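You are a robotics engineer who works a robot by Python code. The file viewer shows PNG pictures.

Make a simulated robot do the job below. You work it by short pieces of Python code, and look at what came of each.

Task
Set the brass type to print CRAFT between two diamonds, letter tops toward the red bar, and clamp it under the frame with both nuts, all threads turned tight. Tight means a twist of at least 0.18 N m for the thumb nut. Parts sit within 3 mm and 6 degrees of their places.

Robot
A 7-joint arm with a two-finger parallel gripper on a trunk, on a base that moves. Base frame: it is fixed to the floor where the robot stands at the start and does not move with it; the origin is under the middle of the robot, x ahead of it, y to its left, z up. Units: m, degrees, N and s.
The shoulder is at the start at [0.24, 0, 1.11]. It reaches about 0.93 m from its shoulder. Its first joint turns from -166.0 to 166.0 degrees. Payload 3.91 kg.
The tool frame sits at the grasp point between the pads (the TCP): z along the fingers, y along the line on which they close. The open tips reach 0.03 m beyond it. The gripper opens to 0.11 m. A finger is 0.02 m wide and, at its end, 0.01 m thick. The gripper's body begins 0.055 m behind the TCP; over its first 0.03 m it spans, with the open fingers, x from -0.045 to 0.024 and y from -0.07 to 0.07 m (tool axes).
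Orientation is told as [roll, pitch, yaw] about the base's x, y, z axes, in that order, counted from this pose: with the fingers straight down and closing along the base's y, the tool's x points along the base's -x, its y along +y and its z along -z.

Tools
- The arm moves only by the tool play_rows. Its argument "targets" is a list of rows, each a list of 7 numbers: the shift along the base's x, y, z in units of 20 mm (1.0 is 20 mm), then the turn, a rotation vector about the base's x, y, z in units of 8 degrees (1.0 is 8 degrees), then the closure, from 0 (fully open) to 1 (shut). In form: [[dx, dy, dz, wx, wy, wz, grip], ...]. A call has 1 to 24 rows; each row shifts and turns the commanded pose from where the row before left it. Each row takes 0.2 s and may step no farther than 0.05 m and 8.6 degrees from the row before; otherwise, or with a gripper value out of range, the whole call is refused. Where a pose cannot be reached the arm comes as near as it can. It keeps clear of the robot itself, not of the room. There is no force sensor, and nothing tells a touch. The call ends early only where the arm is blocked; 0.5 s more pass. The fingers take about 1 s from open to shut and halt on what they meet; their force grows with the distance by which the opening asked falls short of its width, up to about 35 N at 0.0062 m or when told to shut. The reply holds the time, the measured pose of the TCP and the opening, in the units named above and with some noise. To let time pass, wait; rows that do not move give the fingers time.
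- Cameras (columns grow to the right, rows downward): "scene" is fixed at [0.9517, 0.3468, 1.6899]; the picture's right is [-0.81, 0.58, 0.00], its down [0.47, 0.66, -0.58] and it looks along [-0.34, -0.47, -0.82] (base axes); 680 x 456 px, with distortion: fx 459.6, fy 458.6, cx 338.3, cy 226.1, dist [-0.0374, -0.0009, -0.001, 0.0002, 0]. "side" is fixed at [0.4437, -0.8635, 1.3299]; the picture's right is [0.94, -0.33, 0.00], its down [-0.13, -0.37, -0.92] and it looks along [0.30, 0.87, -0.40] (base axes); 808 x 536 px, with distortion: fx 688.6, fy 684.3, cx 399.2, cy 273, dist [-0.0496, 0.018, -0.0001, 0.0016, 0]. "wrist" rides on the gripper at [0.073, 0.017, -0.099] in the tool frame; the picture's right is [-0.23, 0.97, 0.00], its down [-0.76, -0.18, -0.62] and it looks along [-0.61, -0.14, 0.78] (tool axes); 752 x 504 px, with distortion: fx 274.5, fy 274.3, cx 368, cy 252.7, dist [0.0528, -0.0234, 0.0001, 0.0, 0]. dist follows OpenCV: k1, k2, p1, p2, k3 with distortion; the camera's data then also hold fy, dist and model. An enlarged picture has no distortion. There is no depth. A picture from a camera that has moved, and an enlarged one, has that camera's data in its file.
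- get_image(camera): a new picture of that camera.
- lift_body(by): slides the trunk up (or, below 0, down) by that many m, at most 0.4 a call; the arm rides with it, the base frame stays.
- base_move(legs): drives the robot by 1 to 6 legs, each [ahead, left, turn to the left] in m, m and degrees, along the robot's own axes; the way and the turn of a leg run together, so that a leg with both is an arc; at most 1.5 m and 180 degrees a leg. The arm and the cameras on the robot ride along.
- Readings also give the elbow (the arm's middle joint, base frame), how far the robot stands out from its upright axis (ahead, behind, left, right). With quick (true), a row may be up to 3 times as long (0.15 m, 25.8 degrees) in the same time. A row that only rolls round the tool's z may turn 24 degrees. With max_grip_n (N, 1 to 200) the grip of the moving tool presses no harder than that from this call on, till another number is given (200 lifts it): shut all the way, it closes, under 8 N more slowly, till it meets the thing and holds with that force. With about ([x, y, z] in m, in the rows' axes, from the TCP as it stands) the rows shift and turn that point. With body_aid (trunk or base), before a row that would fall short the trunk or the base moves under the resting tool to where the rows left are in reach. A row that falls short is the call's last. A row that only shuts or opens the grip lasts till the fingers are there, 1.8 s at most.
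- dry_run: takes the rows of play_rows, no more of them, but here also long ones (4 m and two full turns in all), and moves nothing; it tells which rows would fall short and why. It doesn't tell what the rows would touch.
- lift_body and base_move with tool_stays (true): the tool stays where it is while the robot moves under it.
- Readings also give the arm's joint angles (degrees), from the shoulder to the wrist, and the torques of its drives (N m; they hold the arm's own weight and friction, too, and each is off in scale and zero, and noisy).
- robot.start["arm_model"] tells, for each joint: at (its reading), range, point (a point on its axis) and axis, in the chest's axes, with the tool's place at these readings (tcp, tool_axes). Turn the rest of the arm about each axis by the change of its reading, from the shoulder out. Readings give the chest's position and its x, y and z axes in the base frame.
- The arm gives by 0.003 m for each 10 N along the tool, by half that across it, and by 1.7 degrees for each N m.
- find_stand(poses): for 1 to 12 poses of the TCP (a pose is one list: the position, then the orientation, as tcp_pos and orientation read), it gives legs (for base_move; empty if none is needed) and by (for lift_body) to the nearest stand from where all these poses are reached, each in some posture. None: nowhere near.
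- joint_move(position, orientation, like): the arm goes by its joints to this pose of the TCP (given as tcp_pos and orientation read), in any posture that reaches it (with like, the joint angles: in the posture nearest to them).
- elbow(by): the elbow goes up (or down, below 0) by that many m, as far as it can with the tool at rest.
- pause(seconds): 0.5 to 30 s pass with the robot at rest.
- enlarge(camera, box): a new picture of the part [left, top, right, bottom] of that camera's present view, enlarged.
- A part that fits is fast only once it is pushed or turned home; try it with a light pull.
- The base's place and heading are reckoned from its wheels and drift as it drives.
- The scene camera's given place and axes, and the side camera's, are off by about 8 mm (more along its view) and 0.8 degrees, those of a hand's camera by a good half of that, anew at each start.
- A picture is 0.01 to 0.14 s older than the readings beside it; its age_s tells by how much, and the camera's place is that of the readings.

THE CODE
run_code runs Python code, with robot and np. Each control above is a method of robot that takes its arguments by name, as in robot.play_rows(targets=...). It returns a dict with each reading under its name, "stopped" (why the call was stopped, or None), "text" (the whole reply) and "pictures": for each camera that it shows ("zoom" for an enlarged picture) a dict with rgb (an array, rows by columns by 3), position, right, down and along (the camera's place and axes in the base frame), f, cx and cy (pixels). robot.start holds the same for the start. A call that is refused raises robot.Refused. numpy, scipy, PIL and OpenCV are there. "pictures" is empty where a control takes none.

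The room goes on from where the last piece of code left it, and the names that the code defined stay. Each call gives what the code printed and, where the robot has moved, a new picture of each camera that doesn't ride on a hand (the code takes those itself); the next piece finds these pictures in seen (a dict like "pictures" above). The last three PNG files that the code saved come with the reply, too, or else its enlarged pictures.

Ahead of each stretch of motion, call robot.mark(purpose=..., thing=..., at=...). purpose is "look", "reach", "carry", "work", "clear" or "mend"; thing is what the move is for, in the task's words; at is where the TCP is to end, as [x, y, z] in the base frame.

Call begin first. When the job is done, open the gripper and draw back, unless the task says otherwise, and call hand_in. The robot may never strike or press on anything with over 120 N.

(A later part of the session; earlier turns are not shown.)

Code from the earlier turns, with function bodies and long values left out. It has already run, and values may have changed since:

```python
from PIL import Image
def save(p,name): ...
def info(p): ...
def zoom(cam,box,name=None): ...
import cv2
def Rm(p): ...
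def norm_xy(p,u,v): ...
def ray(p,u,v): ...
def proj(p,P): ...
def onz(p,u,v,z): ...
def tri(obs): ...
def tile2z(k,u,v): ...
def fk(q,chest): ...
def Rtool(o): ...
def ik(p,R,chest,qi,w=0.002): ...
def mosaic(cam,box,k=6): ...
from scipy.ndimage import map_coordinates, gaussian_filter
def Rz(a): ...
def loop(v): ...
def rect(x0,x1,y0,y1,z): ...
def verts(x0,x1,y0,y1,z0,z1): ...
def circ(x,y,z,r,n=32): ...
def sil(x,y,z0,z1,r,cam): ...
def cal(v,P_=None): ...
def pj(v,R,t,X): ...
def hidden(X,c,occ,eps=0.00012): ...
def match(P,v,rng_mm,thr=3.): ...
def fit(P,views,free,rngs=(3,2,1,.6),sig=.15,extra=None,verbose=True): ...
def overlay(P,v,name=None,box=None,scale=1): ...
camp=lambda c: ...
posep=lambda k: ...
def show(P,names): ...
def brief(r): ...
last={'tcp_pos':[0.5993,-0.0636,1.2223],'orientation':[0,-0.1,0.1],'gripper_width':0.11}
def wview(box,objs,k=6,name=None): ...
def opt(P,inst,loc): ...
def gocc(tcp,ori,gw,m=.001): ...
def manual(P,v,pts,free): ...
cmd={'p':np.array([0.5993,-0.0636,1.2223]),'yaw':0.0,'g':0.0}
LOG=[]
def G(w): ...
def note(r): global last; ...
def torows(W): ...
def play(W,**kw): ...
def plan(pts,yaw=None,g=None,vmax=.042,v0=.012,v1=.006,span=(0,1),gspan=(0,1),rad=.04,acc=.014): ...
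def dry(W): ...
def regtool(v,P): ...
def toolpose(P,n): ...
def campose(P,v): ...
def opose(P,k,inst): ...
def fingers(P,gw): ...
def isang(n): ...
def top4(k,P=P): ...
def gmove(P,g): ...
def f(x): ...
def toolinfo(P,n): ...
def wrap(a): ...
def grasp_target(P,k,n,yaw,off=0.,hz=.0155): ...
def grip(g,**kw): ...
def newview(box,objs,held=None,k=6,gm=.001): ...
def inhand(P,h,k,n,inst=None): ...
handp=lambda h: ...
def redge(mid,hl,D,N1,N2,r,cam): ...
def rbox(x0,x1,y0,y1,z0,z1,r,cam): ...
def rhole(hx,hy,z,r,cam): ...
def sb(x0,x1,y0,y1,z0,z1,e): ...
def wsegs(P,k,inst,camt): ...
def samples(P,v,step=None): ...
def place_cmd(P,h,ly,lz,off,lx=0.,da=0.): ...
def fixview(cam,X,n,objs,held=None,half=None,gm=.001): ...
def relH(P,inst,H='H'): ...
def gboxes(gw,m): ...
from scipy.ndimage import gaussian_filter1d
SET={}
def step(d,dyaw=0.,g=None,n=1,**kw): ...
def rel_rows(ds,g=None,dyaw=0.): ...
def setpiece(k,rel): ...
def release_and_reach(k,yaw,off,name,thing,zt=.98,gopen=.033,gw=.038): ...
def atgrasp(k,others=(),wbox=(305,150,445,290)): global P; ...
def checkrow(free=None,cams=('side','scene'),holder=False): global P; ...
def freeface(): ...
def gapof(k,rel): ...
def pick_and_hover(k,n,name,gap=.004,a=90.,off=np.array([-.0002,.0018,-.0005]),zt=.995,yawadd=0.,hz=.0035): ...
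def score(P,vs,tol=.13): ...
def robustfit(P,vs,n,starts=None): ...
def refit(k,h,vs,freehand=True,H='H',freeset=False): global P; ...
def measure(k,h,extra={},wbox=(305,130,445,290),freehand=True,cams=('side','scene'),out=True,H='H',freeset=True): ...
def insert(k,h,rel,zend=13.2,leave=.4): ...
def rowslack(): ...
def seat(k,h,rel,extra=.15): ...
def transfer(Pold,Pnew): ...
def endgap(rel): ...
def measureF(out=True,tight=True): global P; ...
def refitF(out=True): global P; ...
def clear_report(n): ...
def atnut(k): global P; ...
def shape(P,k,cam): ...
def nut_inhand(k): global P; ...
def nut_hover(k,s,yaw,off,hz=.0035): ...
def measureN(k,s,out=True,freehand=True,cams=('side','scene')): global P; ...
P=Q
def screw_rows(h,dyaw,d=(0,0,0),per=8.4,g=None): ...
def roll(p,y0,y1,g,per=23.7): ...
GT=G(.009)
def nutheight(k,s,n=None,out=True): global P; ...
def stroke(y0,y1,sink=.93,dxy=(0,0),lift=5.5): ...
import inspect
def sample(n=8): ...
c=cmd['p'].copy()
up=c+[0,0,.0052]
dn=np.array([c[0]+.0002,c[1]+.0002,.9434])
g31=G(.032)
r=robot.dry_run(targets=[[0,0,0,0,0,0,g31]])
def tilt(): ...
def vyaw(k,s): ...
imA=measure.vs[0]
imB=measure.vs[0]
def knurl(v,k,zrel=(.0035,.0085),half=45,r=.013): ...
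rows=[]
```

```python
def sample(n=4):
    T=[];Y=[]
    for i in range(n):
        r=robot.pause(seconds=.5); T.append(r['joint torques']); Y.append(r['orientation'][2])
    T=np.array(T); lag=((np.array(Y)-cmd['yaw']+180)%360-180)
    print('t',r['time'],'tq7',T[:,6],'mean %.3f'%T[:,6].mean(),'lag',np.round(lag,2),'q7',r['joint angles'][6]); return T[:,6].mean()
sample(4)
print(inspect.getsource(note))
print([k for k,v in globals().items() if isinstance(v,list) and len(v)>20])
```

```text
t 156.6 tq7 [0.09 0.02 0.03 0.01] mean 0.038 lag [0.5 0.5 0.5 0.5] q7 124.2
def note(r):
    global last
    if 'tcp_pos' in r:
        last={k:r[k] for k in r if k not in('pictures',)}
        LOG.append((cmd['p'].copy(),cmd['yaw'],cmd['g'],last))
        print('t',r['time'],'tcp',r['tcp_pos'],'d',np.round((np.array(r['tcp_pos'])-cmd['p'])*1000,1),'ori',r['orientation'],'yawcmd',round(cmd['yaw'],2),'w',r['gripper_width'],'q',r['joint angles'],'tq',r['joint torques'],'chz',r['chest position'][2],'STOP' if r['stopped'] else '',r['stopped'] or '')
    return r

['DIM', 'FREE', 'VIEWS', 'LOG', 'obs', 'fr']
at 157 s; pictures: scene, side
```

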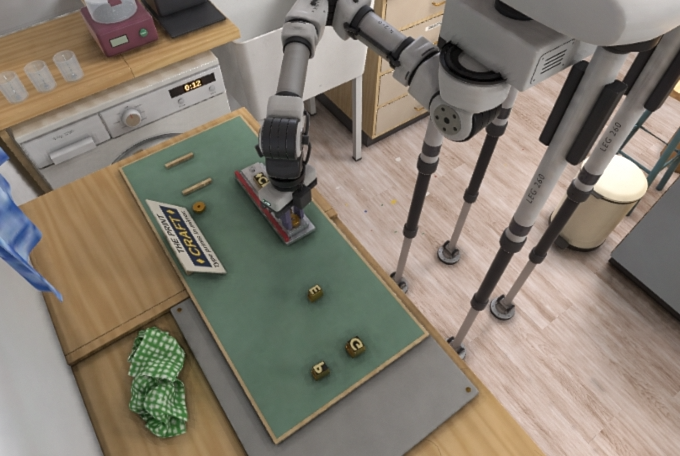

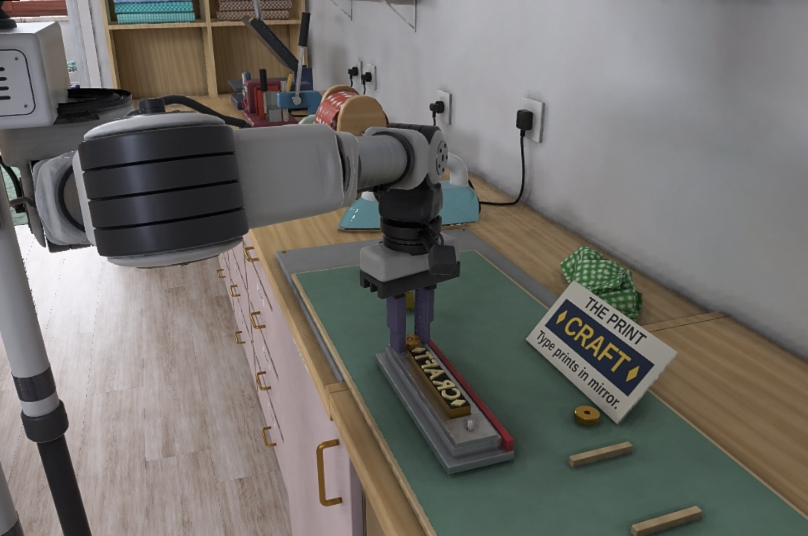

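```python
T=np.array([l[3]['joint torques'][6] for l in LOG]); print(len(T),T[:-2].mean(),T[:-2].std())
for p,y,g,l in LOG[-32:]:
    print(l['time'],round(y,1),'lag',round((l['orientation'][2]-y+180)%360-180,2),'tq7',l['joint torques'][6],'w',l['gripper_width'])
vyaw('n2',1); print(np.round(knurl(measure.vs[0],'n2')[2]%15,1))
```

```text
84 -0.06439024390243901 0.04214080812818626
92.5 -181.7 lag 0.16 tq7 -0.09 w 0.0524
93.5 -181.7 lag 0.16 tq7 -0.01 w 0.0436
97.6 -90.6 lag 0.05 tq7 -0.01 w 0.0436
98.3 -90.5 lag 0.35 tq7 -0.14 w 0.0436
98.8 -90.8 lag 0.15 tq7 -0.04 w 0.0436
99.5 -90.9 lag 0.25 tq7 -0.06 w 0.0436
100.1 -90.9 lag 0.25 tq7 -0.08 w 0.0436
101.2 -90.7 lag 0.1 tq7 -0.04 w 0.0436
101.6 -90.7 lag 0.1 tq7 -0.02 w 0.0436
102.4 -90.7 lag 0.1 tq7 -0.08 w 0.0535
106.3 5.0 lag 0.0 tq7 -0.06 w 0.0399
106.9 5.0 lag 0.0 tq7 -0.06 w 0.0326
108.2 5.0 lag 0.0 tq7 -0.12 w 0.0256
110.6 28.0 lag 0.1 tq7 -0.03 w 0.0256
111.6 28.0 lag 0.1 tq7 -0.1 w 0.0256
114.3 -64.0 lag 0.3 tq7 -0.13 w 0.0256
114.8 -64.0 lag 0.3 tq7 -0.02 w 0.0256
116.8 -124.0 lag 0.6 tq7 -0.16 w 0.0256
120.4 35.0 lag 0.6 tq7 -0.01 w 0.0101
123.9 -295.0 lag 0.5 tq7 -0.02 w 0.0096
127.3 37.3 lag 0.5 tq7 -0.12 w 0.0093
130.6 -297.3 lag 0.6 tq7 -0.1 w 0.0096
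134.1 37.3 lag 0.6 tq7 -0.11 w 0.0095
137.3 -297.3 lag 0.4 tq7 -0.03 w 0.0095
140.8 37.3 lag 0.5 tq7 -0.01 w 0.0095
144.3 -297.3 lag 0.4 tq7 -0.05 w 0.0096
147.7 35.0 lag 0.6 tq7 -0.07 w 0.0095
150.5 -238.0 lag 0.3 tq7 -0.06 w 0.0095
152.2 -243.0 lag 0.4 tq7 -0.01 w 0.0317
152.6 -243.0 lag 0.4 tq7 -0.1 w 0.0317
153.9 -243.0 lag 0.3 tq7 -0.12 w 0.025
154.6 -255.0 lag 0.7 tq7 0.08 w 0.0254
score 0.552
nut z 29.47 score 0.51 tips [ 0.19 -0.2  32.13] tips above nut base 2.66 actual-cmd [-0.2   2.48 -0.72]
vision yaw lag 0.50 tq7 0.08
[11.  11.2  7.2 11.4  9.8  6.6 11.2  6.8 12. ]
at 157 s; pictures: a.png, b.png
```

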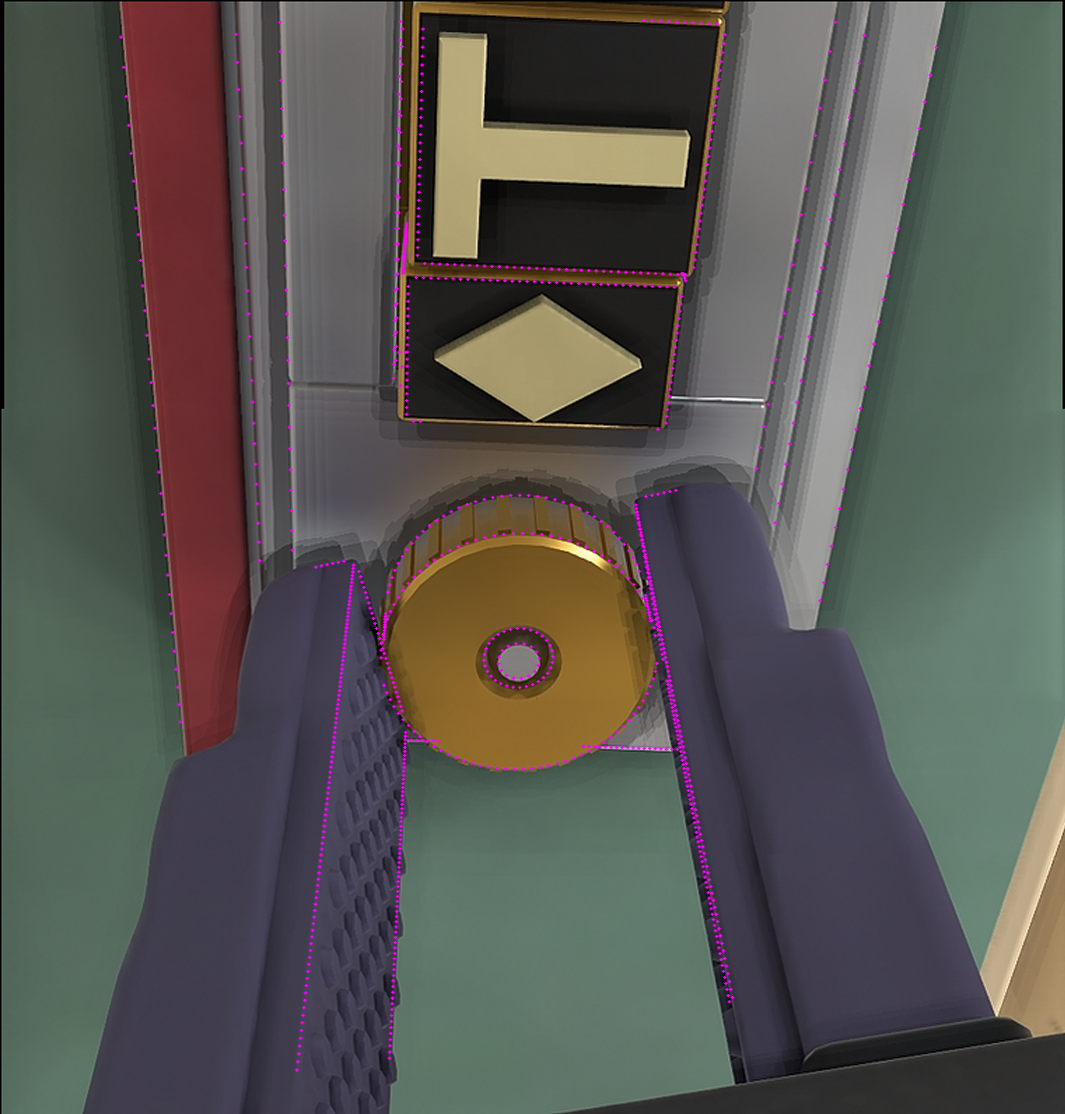

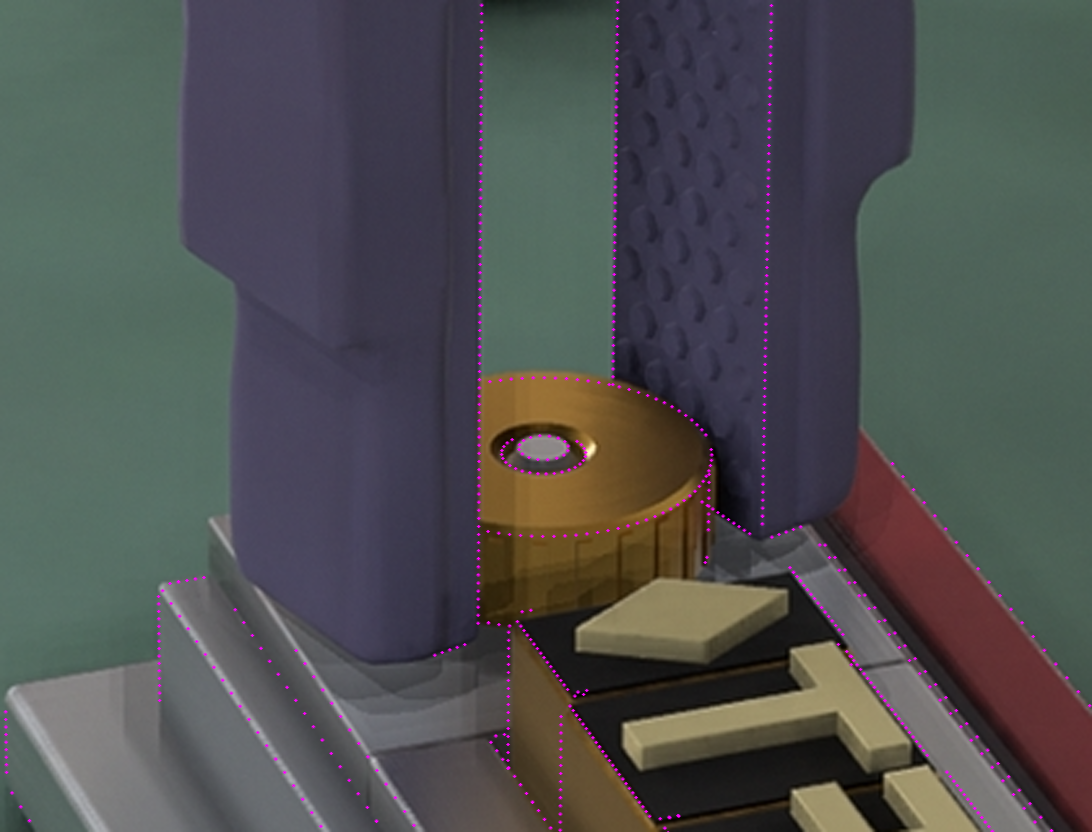

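```python
robot.mark(purpose='work',thing='first nut',at=cmd['p'].tolist())
W=[[*cmd['p'],cmd['yaw'],1.]]*2+screw_rows(None,-16.,per=8.)
r=play(W,max_grip_n=200)
vyaw('n2',1); print(np.round(knurl(measure.vs[0],'n2')[2]%15,1))
```

```text
t 158.0 tcp [0.7012, -0.1686, 0.9428] d [-0.9  2.9 -0.9] ori [0.2, 0.2, 89.8] yawcmd -271.0 w 0.0252 q [81.2, 106.5, -90.8, 131.9, -77.8, 78.7, 139.5] tq [0.36, 12.2, 9.06, -2.82, -0.54, -0.77, 0.13] chz 1.1118  
score 0.531
nut z 29.39 score 0.44 tips [ 0.06  0.32 32.41] tips above nut base 3.02 actual-cmd [-0.24  2.94 -0.44]
vision yaw lag 0.90 tq7 0.13
[13.2  3.6  4.   0.   2.  14.2  3.2 14.2  4.2 14.4]
at 158 s; pictures: scene, side, a.png, b.png
```

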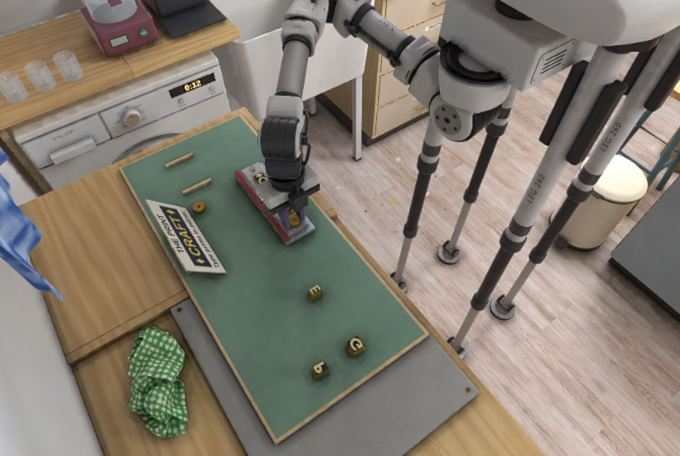

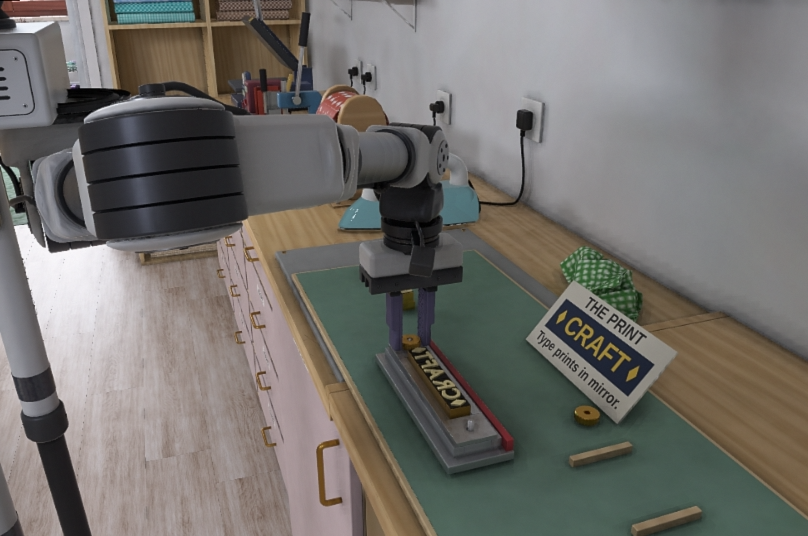

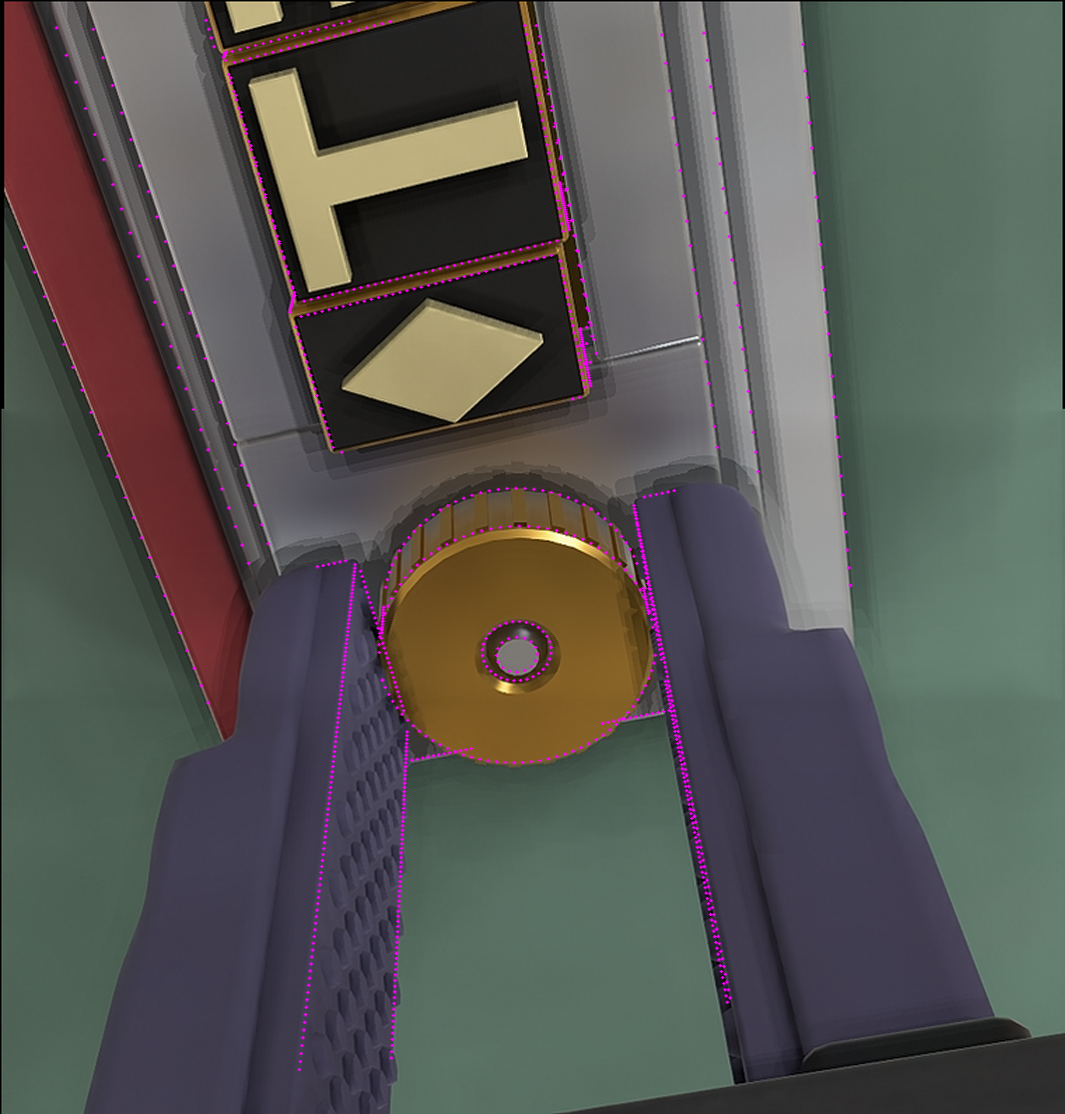

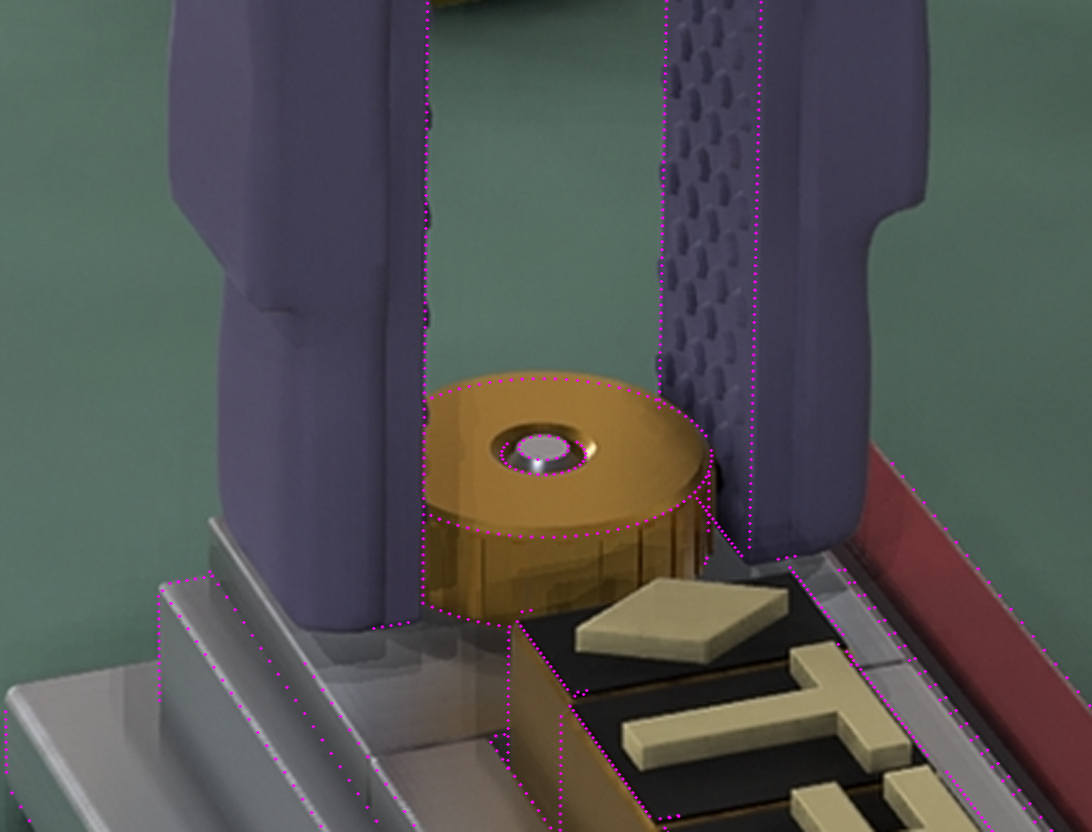

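```python
r=play(screw_rows(None,-24.,per=8.))
sample(2)
vyaw('n2',1); print(np.round(knurl(measure.vs[0],'n2')[2]%15,1))
```

```text
t 158.9 tcp [0.7017, -0.1684, 0.9434] d [-0.4  3.1 -0.3] ori [0.3, -0.1, 66.1] yawcmd -295.0 w 0.0249 q [81.2, 108.9, -91.8, 131.9, -76.6, 76.3, 162.7] tq [1.33, 12.12, 8.24, -3.88, -0.38, -0.3, 0.31] chz 1.1118  
t 159.9 tq7 [0.2 0.2] mean 0.200 lag [0.7 0.6] q7 163.1
score 0.52
nut z 29.28 score 0.54 tips [ 0.22  0.77 32.23] tips above nut base 2.95 actual-cmd [-0.19  3.38 -0.62]
vision yaw lag 0.74 tq7 0.31
[ 7.6 12.8  8.4 13.2  9.8 12.2  8.4 12.8  8.4 13.2  8.2]
at 160 s; pictures: scene, side, a.png, b.png
```

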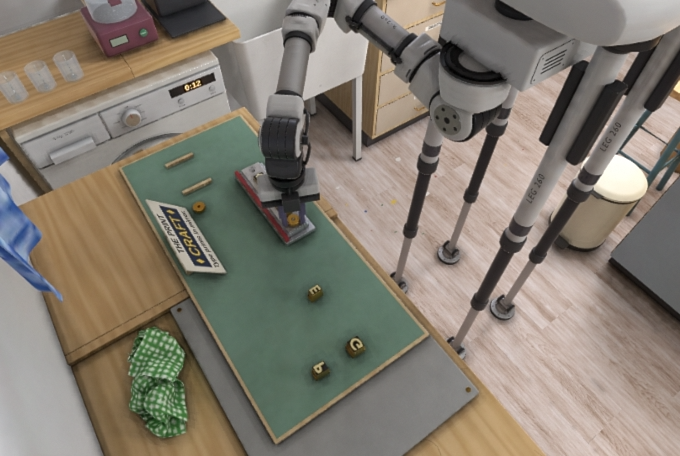

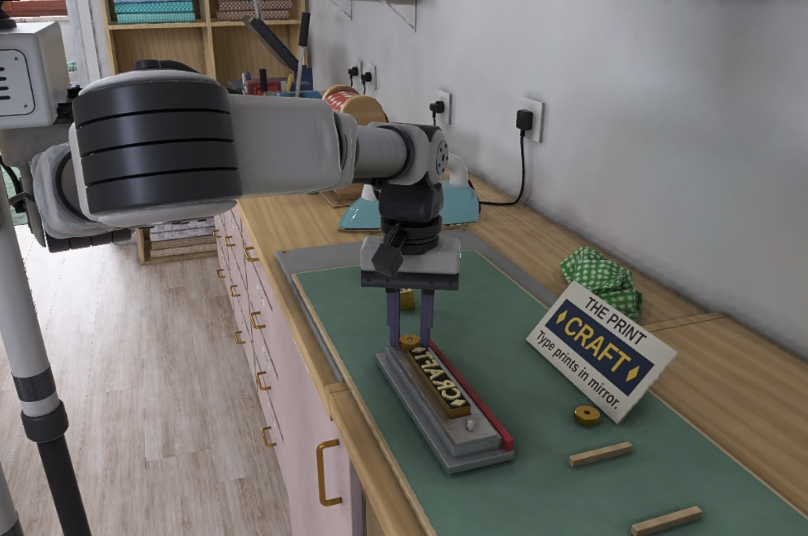

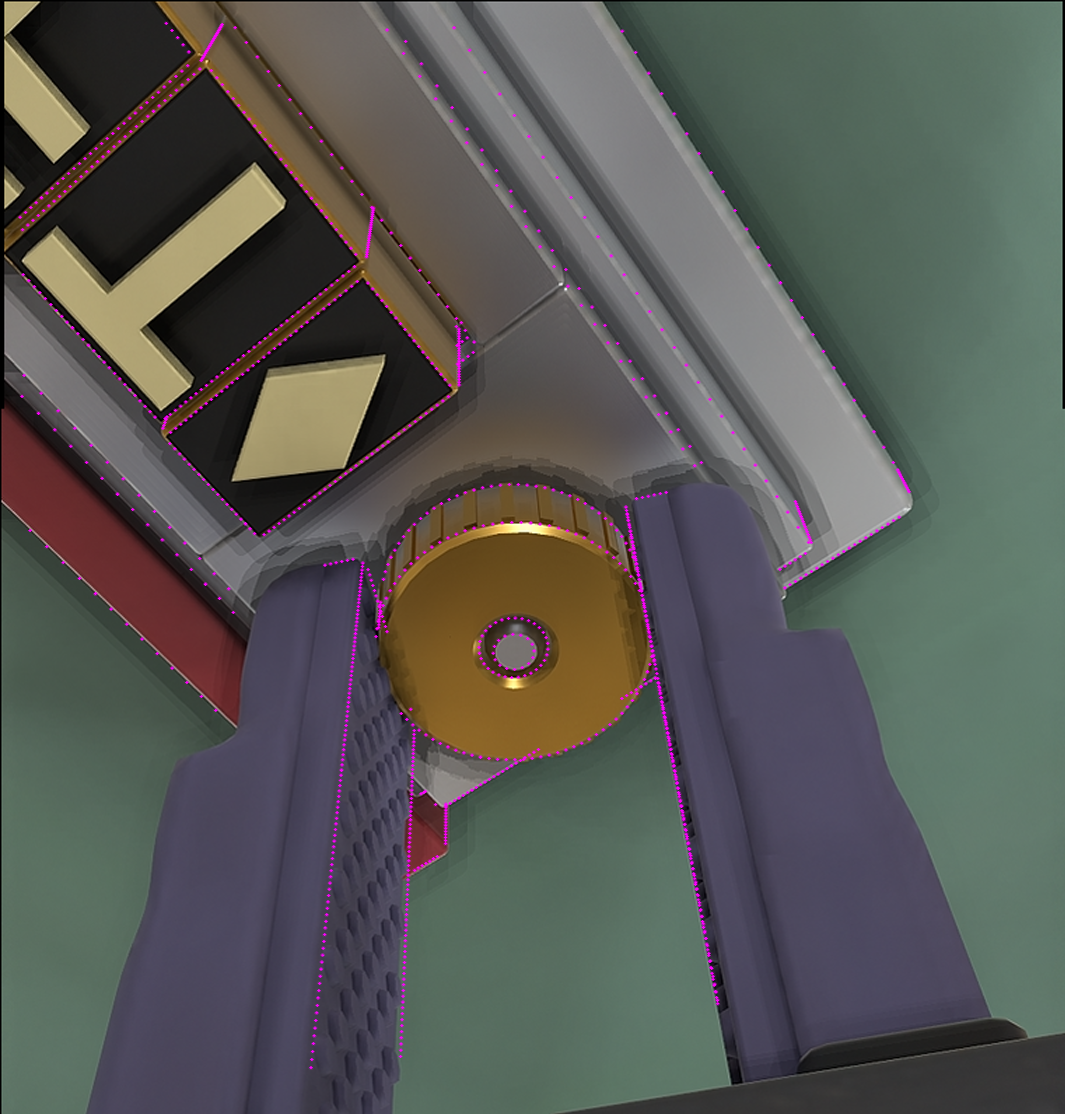

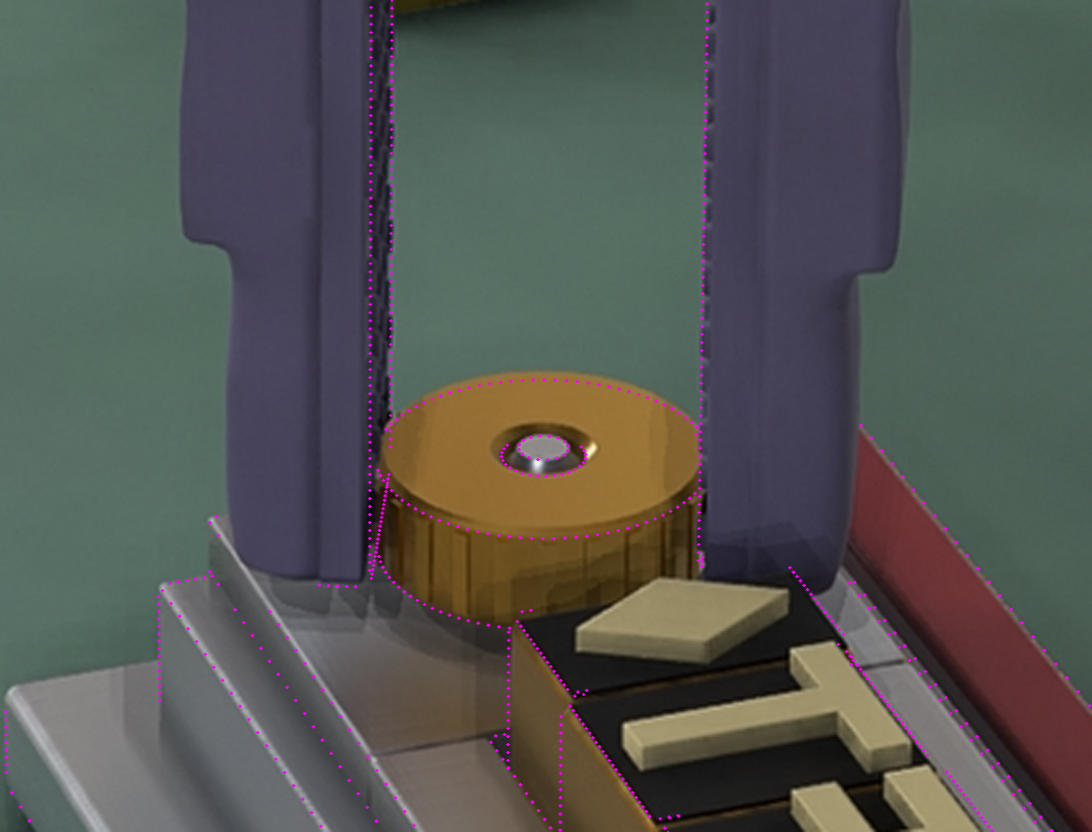

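```python
cs=cal(dict(seen['side'],cam='side')); cc=cal(dict(seen['scene'],cam='scene'))
for a,b in (((617,424),(187,208)),((527,338),(225,273)),((677,352),(146,200)),((572,282),(186,272))):
    try: print(tri([(cs,a),(cc,b)]))
    except Exception as e: print('err',e)
print(P['n1_x'],P['n1_y'],P['zm'])
zoom('side',[500,260,700,470],'a.png'); zoom('scene',[130,150,270,290],'b.png')
```

```text
err ray() missing 1 required positional argument: 'v'
err ray() missing 1 required positional argument: 'v'
err ray() missing 1 required positional argument: 'v'
err ray() missing 1 required positional argument: 'v'
0.8435016134159925 -0.3373198365724205 0.8808470172907669
at 160 s; pictures: a.png, b.png
```

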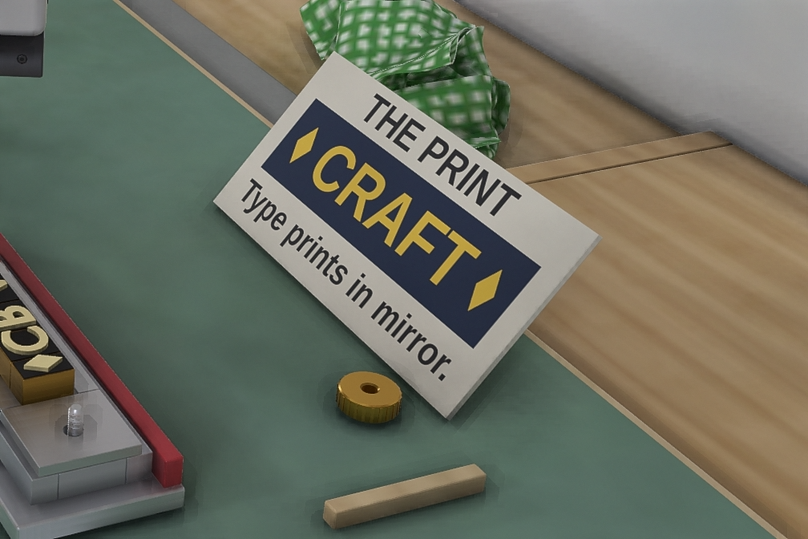

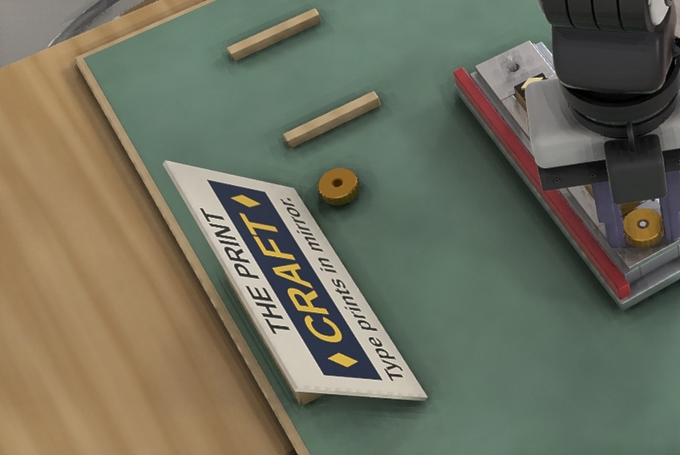

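```python
for a,b in (((611,421),(190,207)),((527,338),(225,273)),((677,352),(146,200)),((575,282),(186,272))):
    X,e=tri([(cs,*a),(cc,*b)]); print(np.round(X,4),round((X[2]-P['zm'])*1000),e)
```

```text
[ 0.8614 -0.3527  0.8855] 5 [np.float64(2.3), np.float64(2.3)]
[ 0.8718 -0.1568  0.8846] 4 [np.float64(0.5), np.float64(0.5)]
[ 0.9339 -0.356   0.959 ] 78 [np.float64(0.1), np.float64(0.1)]
[ 0.9368 -0.1556  0.9557] 75 [np.float64(0.3), np.float64(0.3)]
at 160 s; pictures: none, as the robot has not moved
```

```python
SET['n2']='tn2'; P['tn2_z']=.0294
c=cmd['p'].copy()
robot.mark(purpose='clear',thing='first nut',at=[c[0],c[1],.985])
grip(G(.032))
tgt=np.array([P['n1_x']-.0005,P['n1_y']-.002,.9160])
W=plan([[c[0],c[1],.988],[tgt[0],tgt[1],.975],tgt],yaw=-180.,g=G(.040),v0=.008,v1=.004,span=(.09,.8),gspan=(.15,.6),rad=.025,vmax=.038,acc=.012)
print(len(W),dry(W)); print(np.round(W,4))
```

```text
t 160.6 tcp [0.7024, -0.1697, 0.9445] d [0.3 1.8 0.8] ori [-0.1, 0.2, 65.6] yawcmd -295.0 w 0.0316 q [81.3, 109.2, -91.7, 132.0, -76.8, 76.1, 163.3] tq [1.22, 11.82, 7.32, -1.9, -0.18, 0.07, -0.01] chz 1.1119  
19 every row is in reach
[[   0.7021   -0.1715    0.9572 -295.        0.7091]
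 [   0.7031   -0.1727    0.9755 -291.8102    0.7091]
 [   0.7089   -0.1796    0.9847 -283.5649    0.7091]
 [   0.7186   -0.1912    0.9865 -275.3195    0.7012]
 [   0.7289   -0.2034    0.9855 -267.0742    0.6927]
 [   0.7392   -0.2157    0.9846 -258.8288    0.6842]
 [   0.7495   -0.2279    0.9836 -250.5835    0.6757]
 [   0.7598   -0.2402    0.9827 -242.3381    0.6672]
 [   0.77     -0.2524    0.9817 -234.0928    0.6587]
 [   0.7803   -0.2647    0.9808 -225.8474    0.6502]
 [   0.7906   -0.2769    0.9798 -217.602     0.6417]
 [   0.8009   -0.2892    0.9789 -209.3567    0.6364]
 [   0.8112   -0.3014    0.9779 -201.1113    0.6364]
 [   0.8215   -0.3137    0.977  -192.866     0.6364]
 [   0.8312   -0.3252    0.9756 -184.6206    0.6364]
 [   0.8414   -0.3374    0.9634 -180.        0.6364]
 [   0.843    -0.3393    0.9398 -180.        0.6364]
 [   0.843    -0.3393    0.9239 -180.        0.6364]
 [   0.843    -0.3393    0.916  -180.        0.6364]]
at 161 s; pictures: scene, side
```

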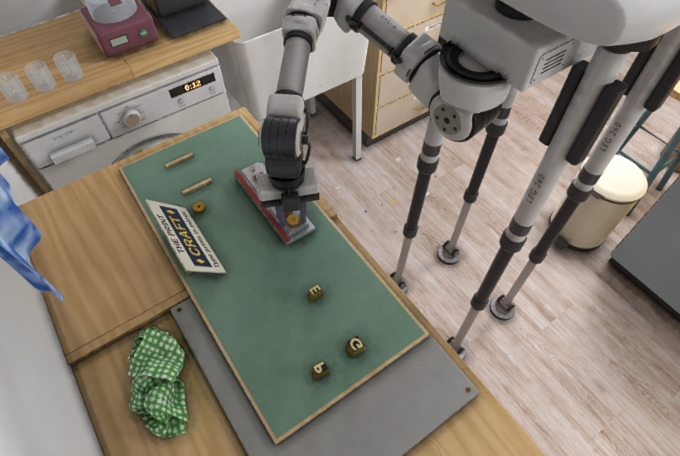

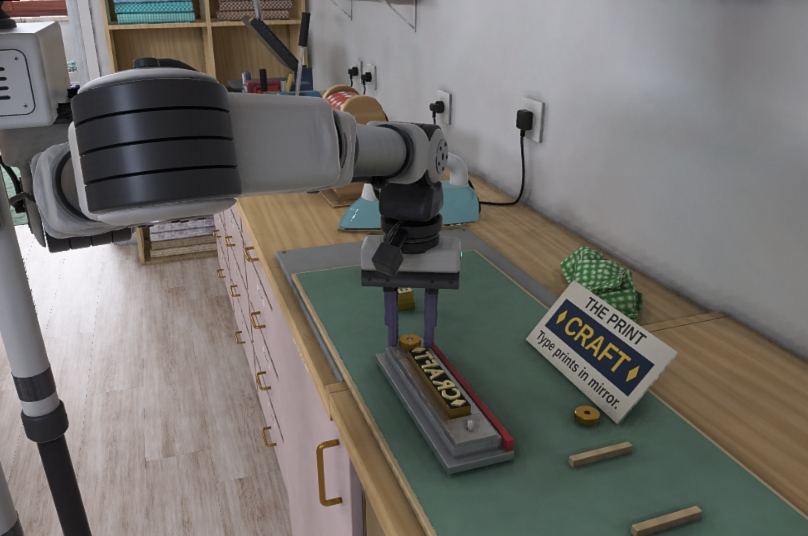

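```python
robot.mark(purpose='reach',thing='second nut',at=tgt.tolist())
play(W[:-1],max_grip_n=20)
atnut('n1')
```

```text
t 164.6 tcp [0.8442, -0.3346, 0.9226] d [ 1.2  4.7 -1.3] ori [-0.1, 0.1, -179.6] yawcmd -180.0 w 0.0398 q [74.1, 94.0, -91.7, 92.5, -86.1, 87.9, 18.0] tq [0.95, 17.2, 9.2, -0.92, -0.16, -0.01, 0.01] chz 1.1127  
score 0.707
pad centre - nut [ 0.49  2.95 14.27] tips z 11.27 [  -0.1897    0.0472 -179.489 ] actual-cmd [ 0.97  4.86 -1.8 ]
at 165 s; pictures: scene, side, a.png, b.png
```

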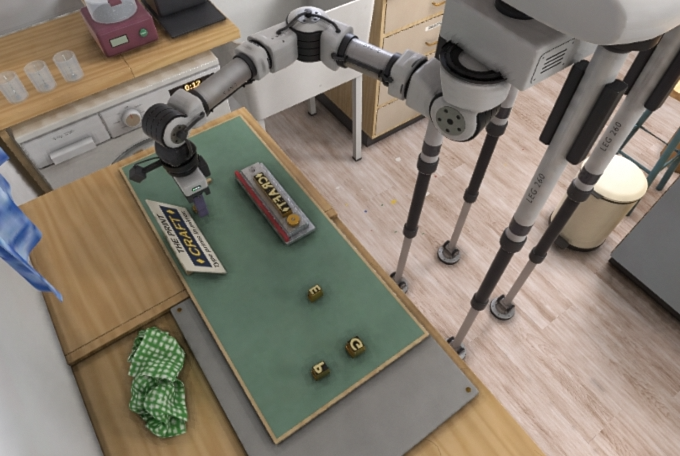

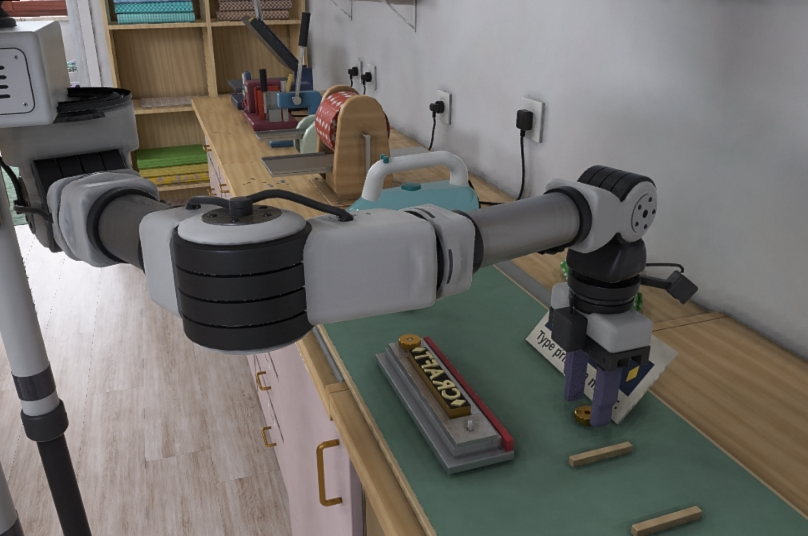

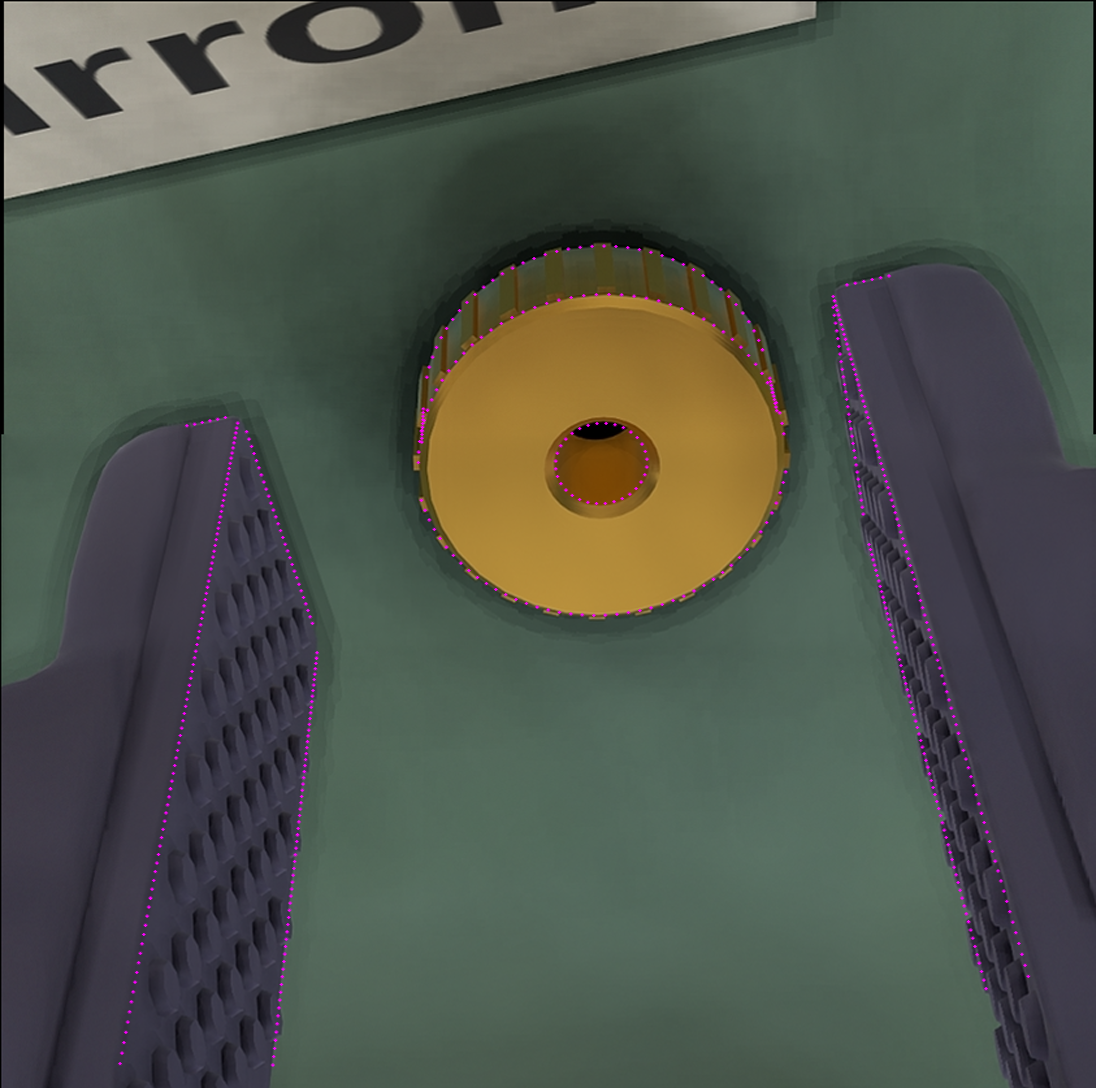

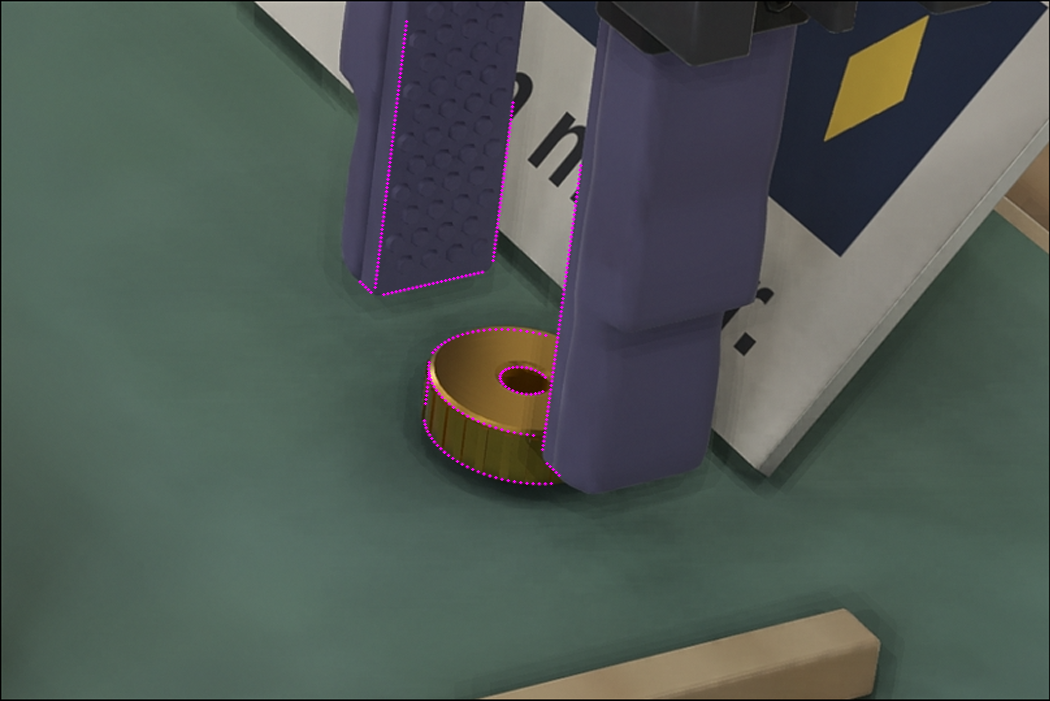

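```python
play(rel_rows([(-.4,-2.0,-3.6),(-.5,-2.3,-6.2)],g=G(.036)))
atnut('n1')
```

```text
t 165.5 tcp [0.8441, -0.3386, 0.9171] d [ 1.6  3.  -0.6] ori [-0.1, 0.2, -179.6] yawcmd -180.0 w 0.0362 q [74.3, 93.6, -92.1, 92.1, -86.4, 87.6, 17.4] tq [1.17, 17.15, 9.13, -0.7, -0.15, 0.01, -0.03] chz 1.1127  
score 0.681
pad centre - nut [ 0.64 -1.15  9.03] tips z 6.03 [  -0.1679    0.1042 -179.5127] actual-cmd [ 1.59  3.07 -0.84]
at 166 s; pictures: scene, side, a.png, b.png
```

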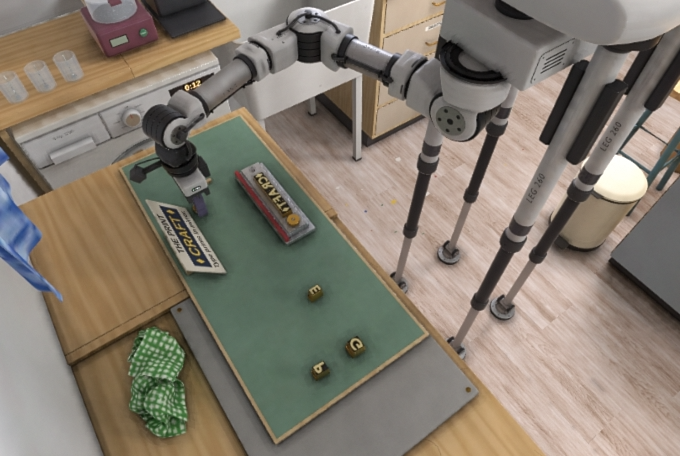

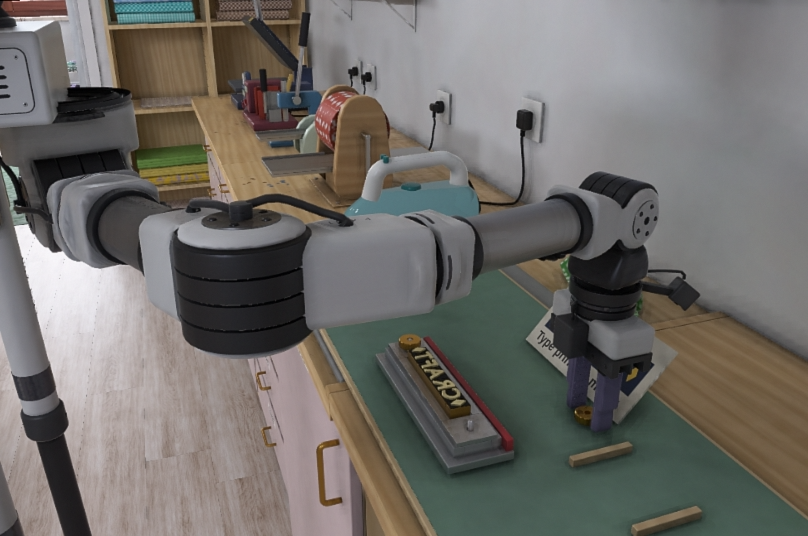

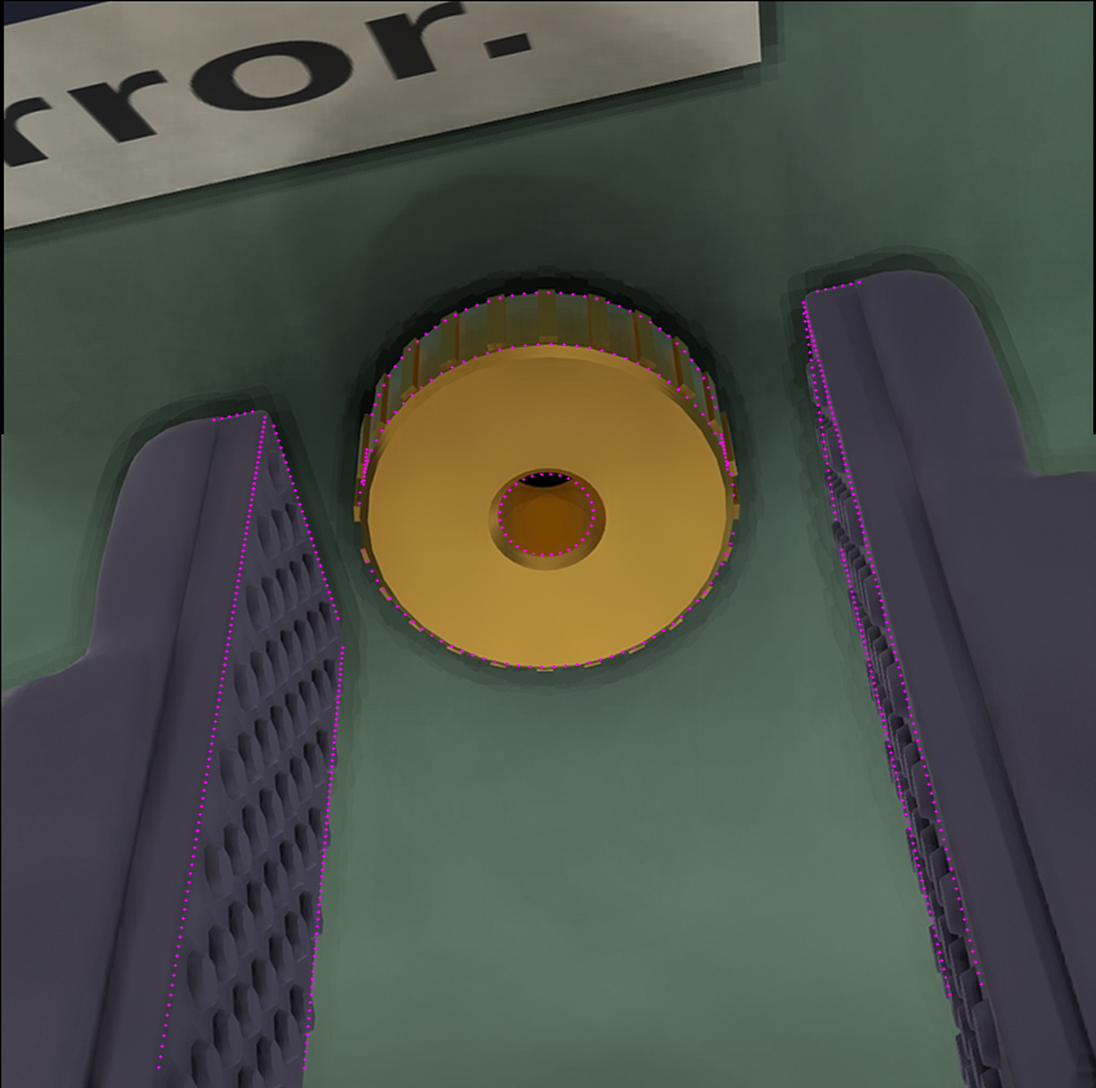

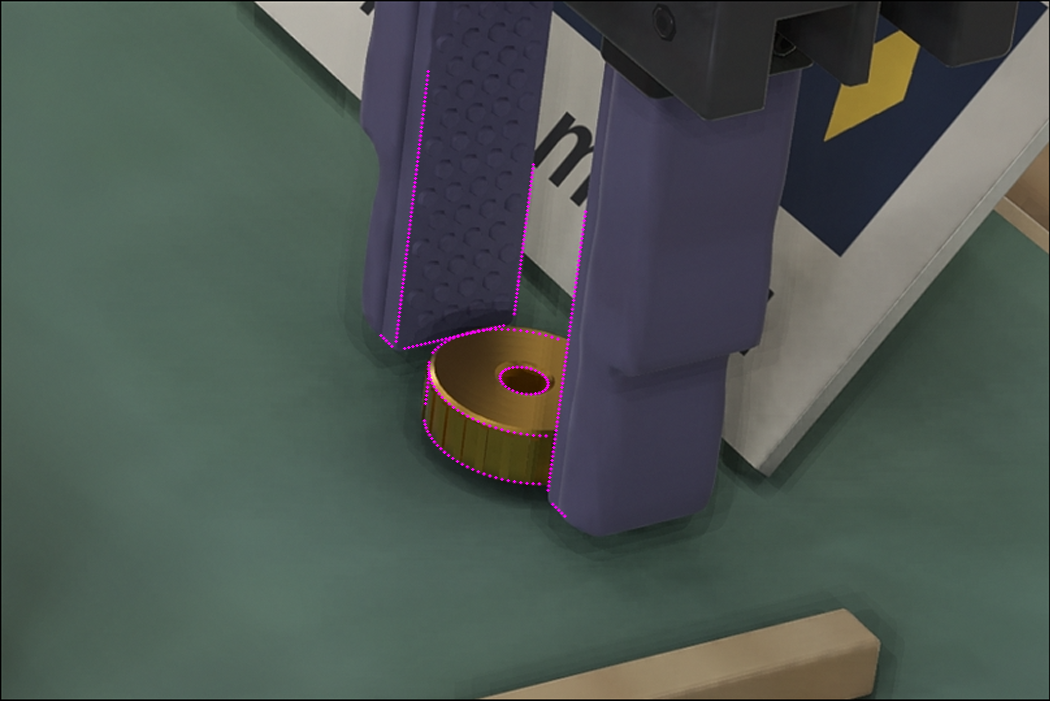

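```python
play(rel_rows([(-.5,.3,-.7)],g=G(.032)))
grip(1.,max_grip_n=20)
nut_inhand('n1')
```

```text
t 166.2 tcp [0.8428, -0.3392, 0.9162] d [ 0.8  2.1 -0.8] ori [-0.1, 0.2, -179.6] yawcmd -180.0 w 0.0318 q [74.4, 93.7, -92.1, 92.3, -86.4, 87.6, 17.6] tq [1.03, 17.09, 9.3, -1.06, -0.07, 0.07, -0.06] chz 1.1127  
t 167.2 tcp [0.8428, -0.3393, 0.9162] d [ 0.8  2.  -0.8] ori [-0.1, 0.2, -179.6] yawcmd -180.0 w 0.025 q [74.4, 93.7, -92.1, 92.3, -86.4, 87.6, 17.6] tq [1.25, 17.01, 9.25, -1.11, -0.13, 0.04, -0.06] chz 1.1127  
score 0.615
n 780 median mm 0.071
hn1_x -0.32; hn1_y -0.07; hn1_z -36.01; hn1_a 0.00; hn1_rx 0.00; hn1_ry 0.00
[  -0.1315    0.1263 -179.6443]
at 167 s; pictures: scene, side, a.png
```

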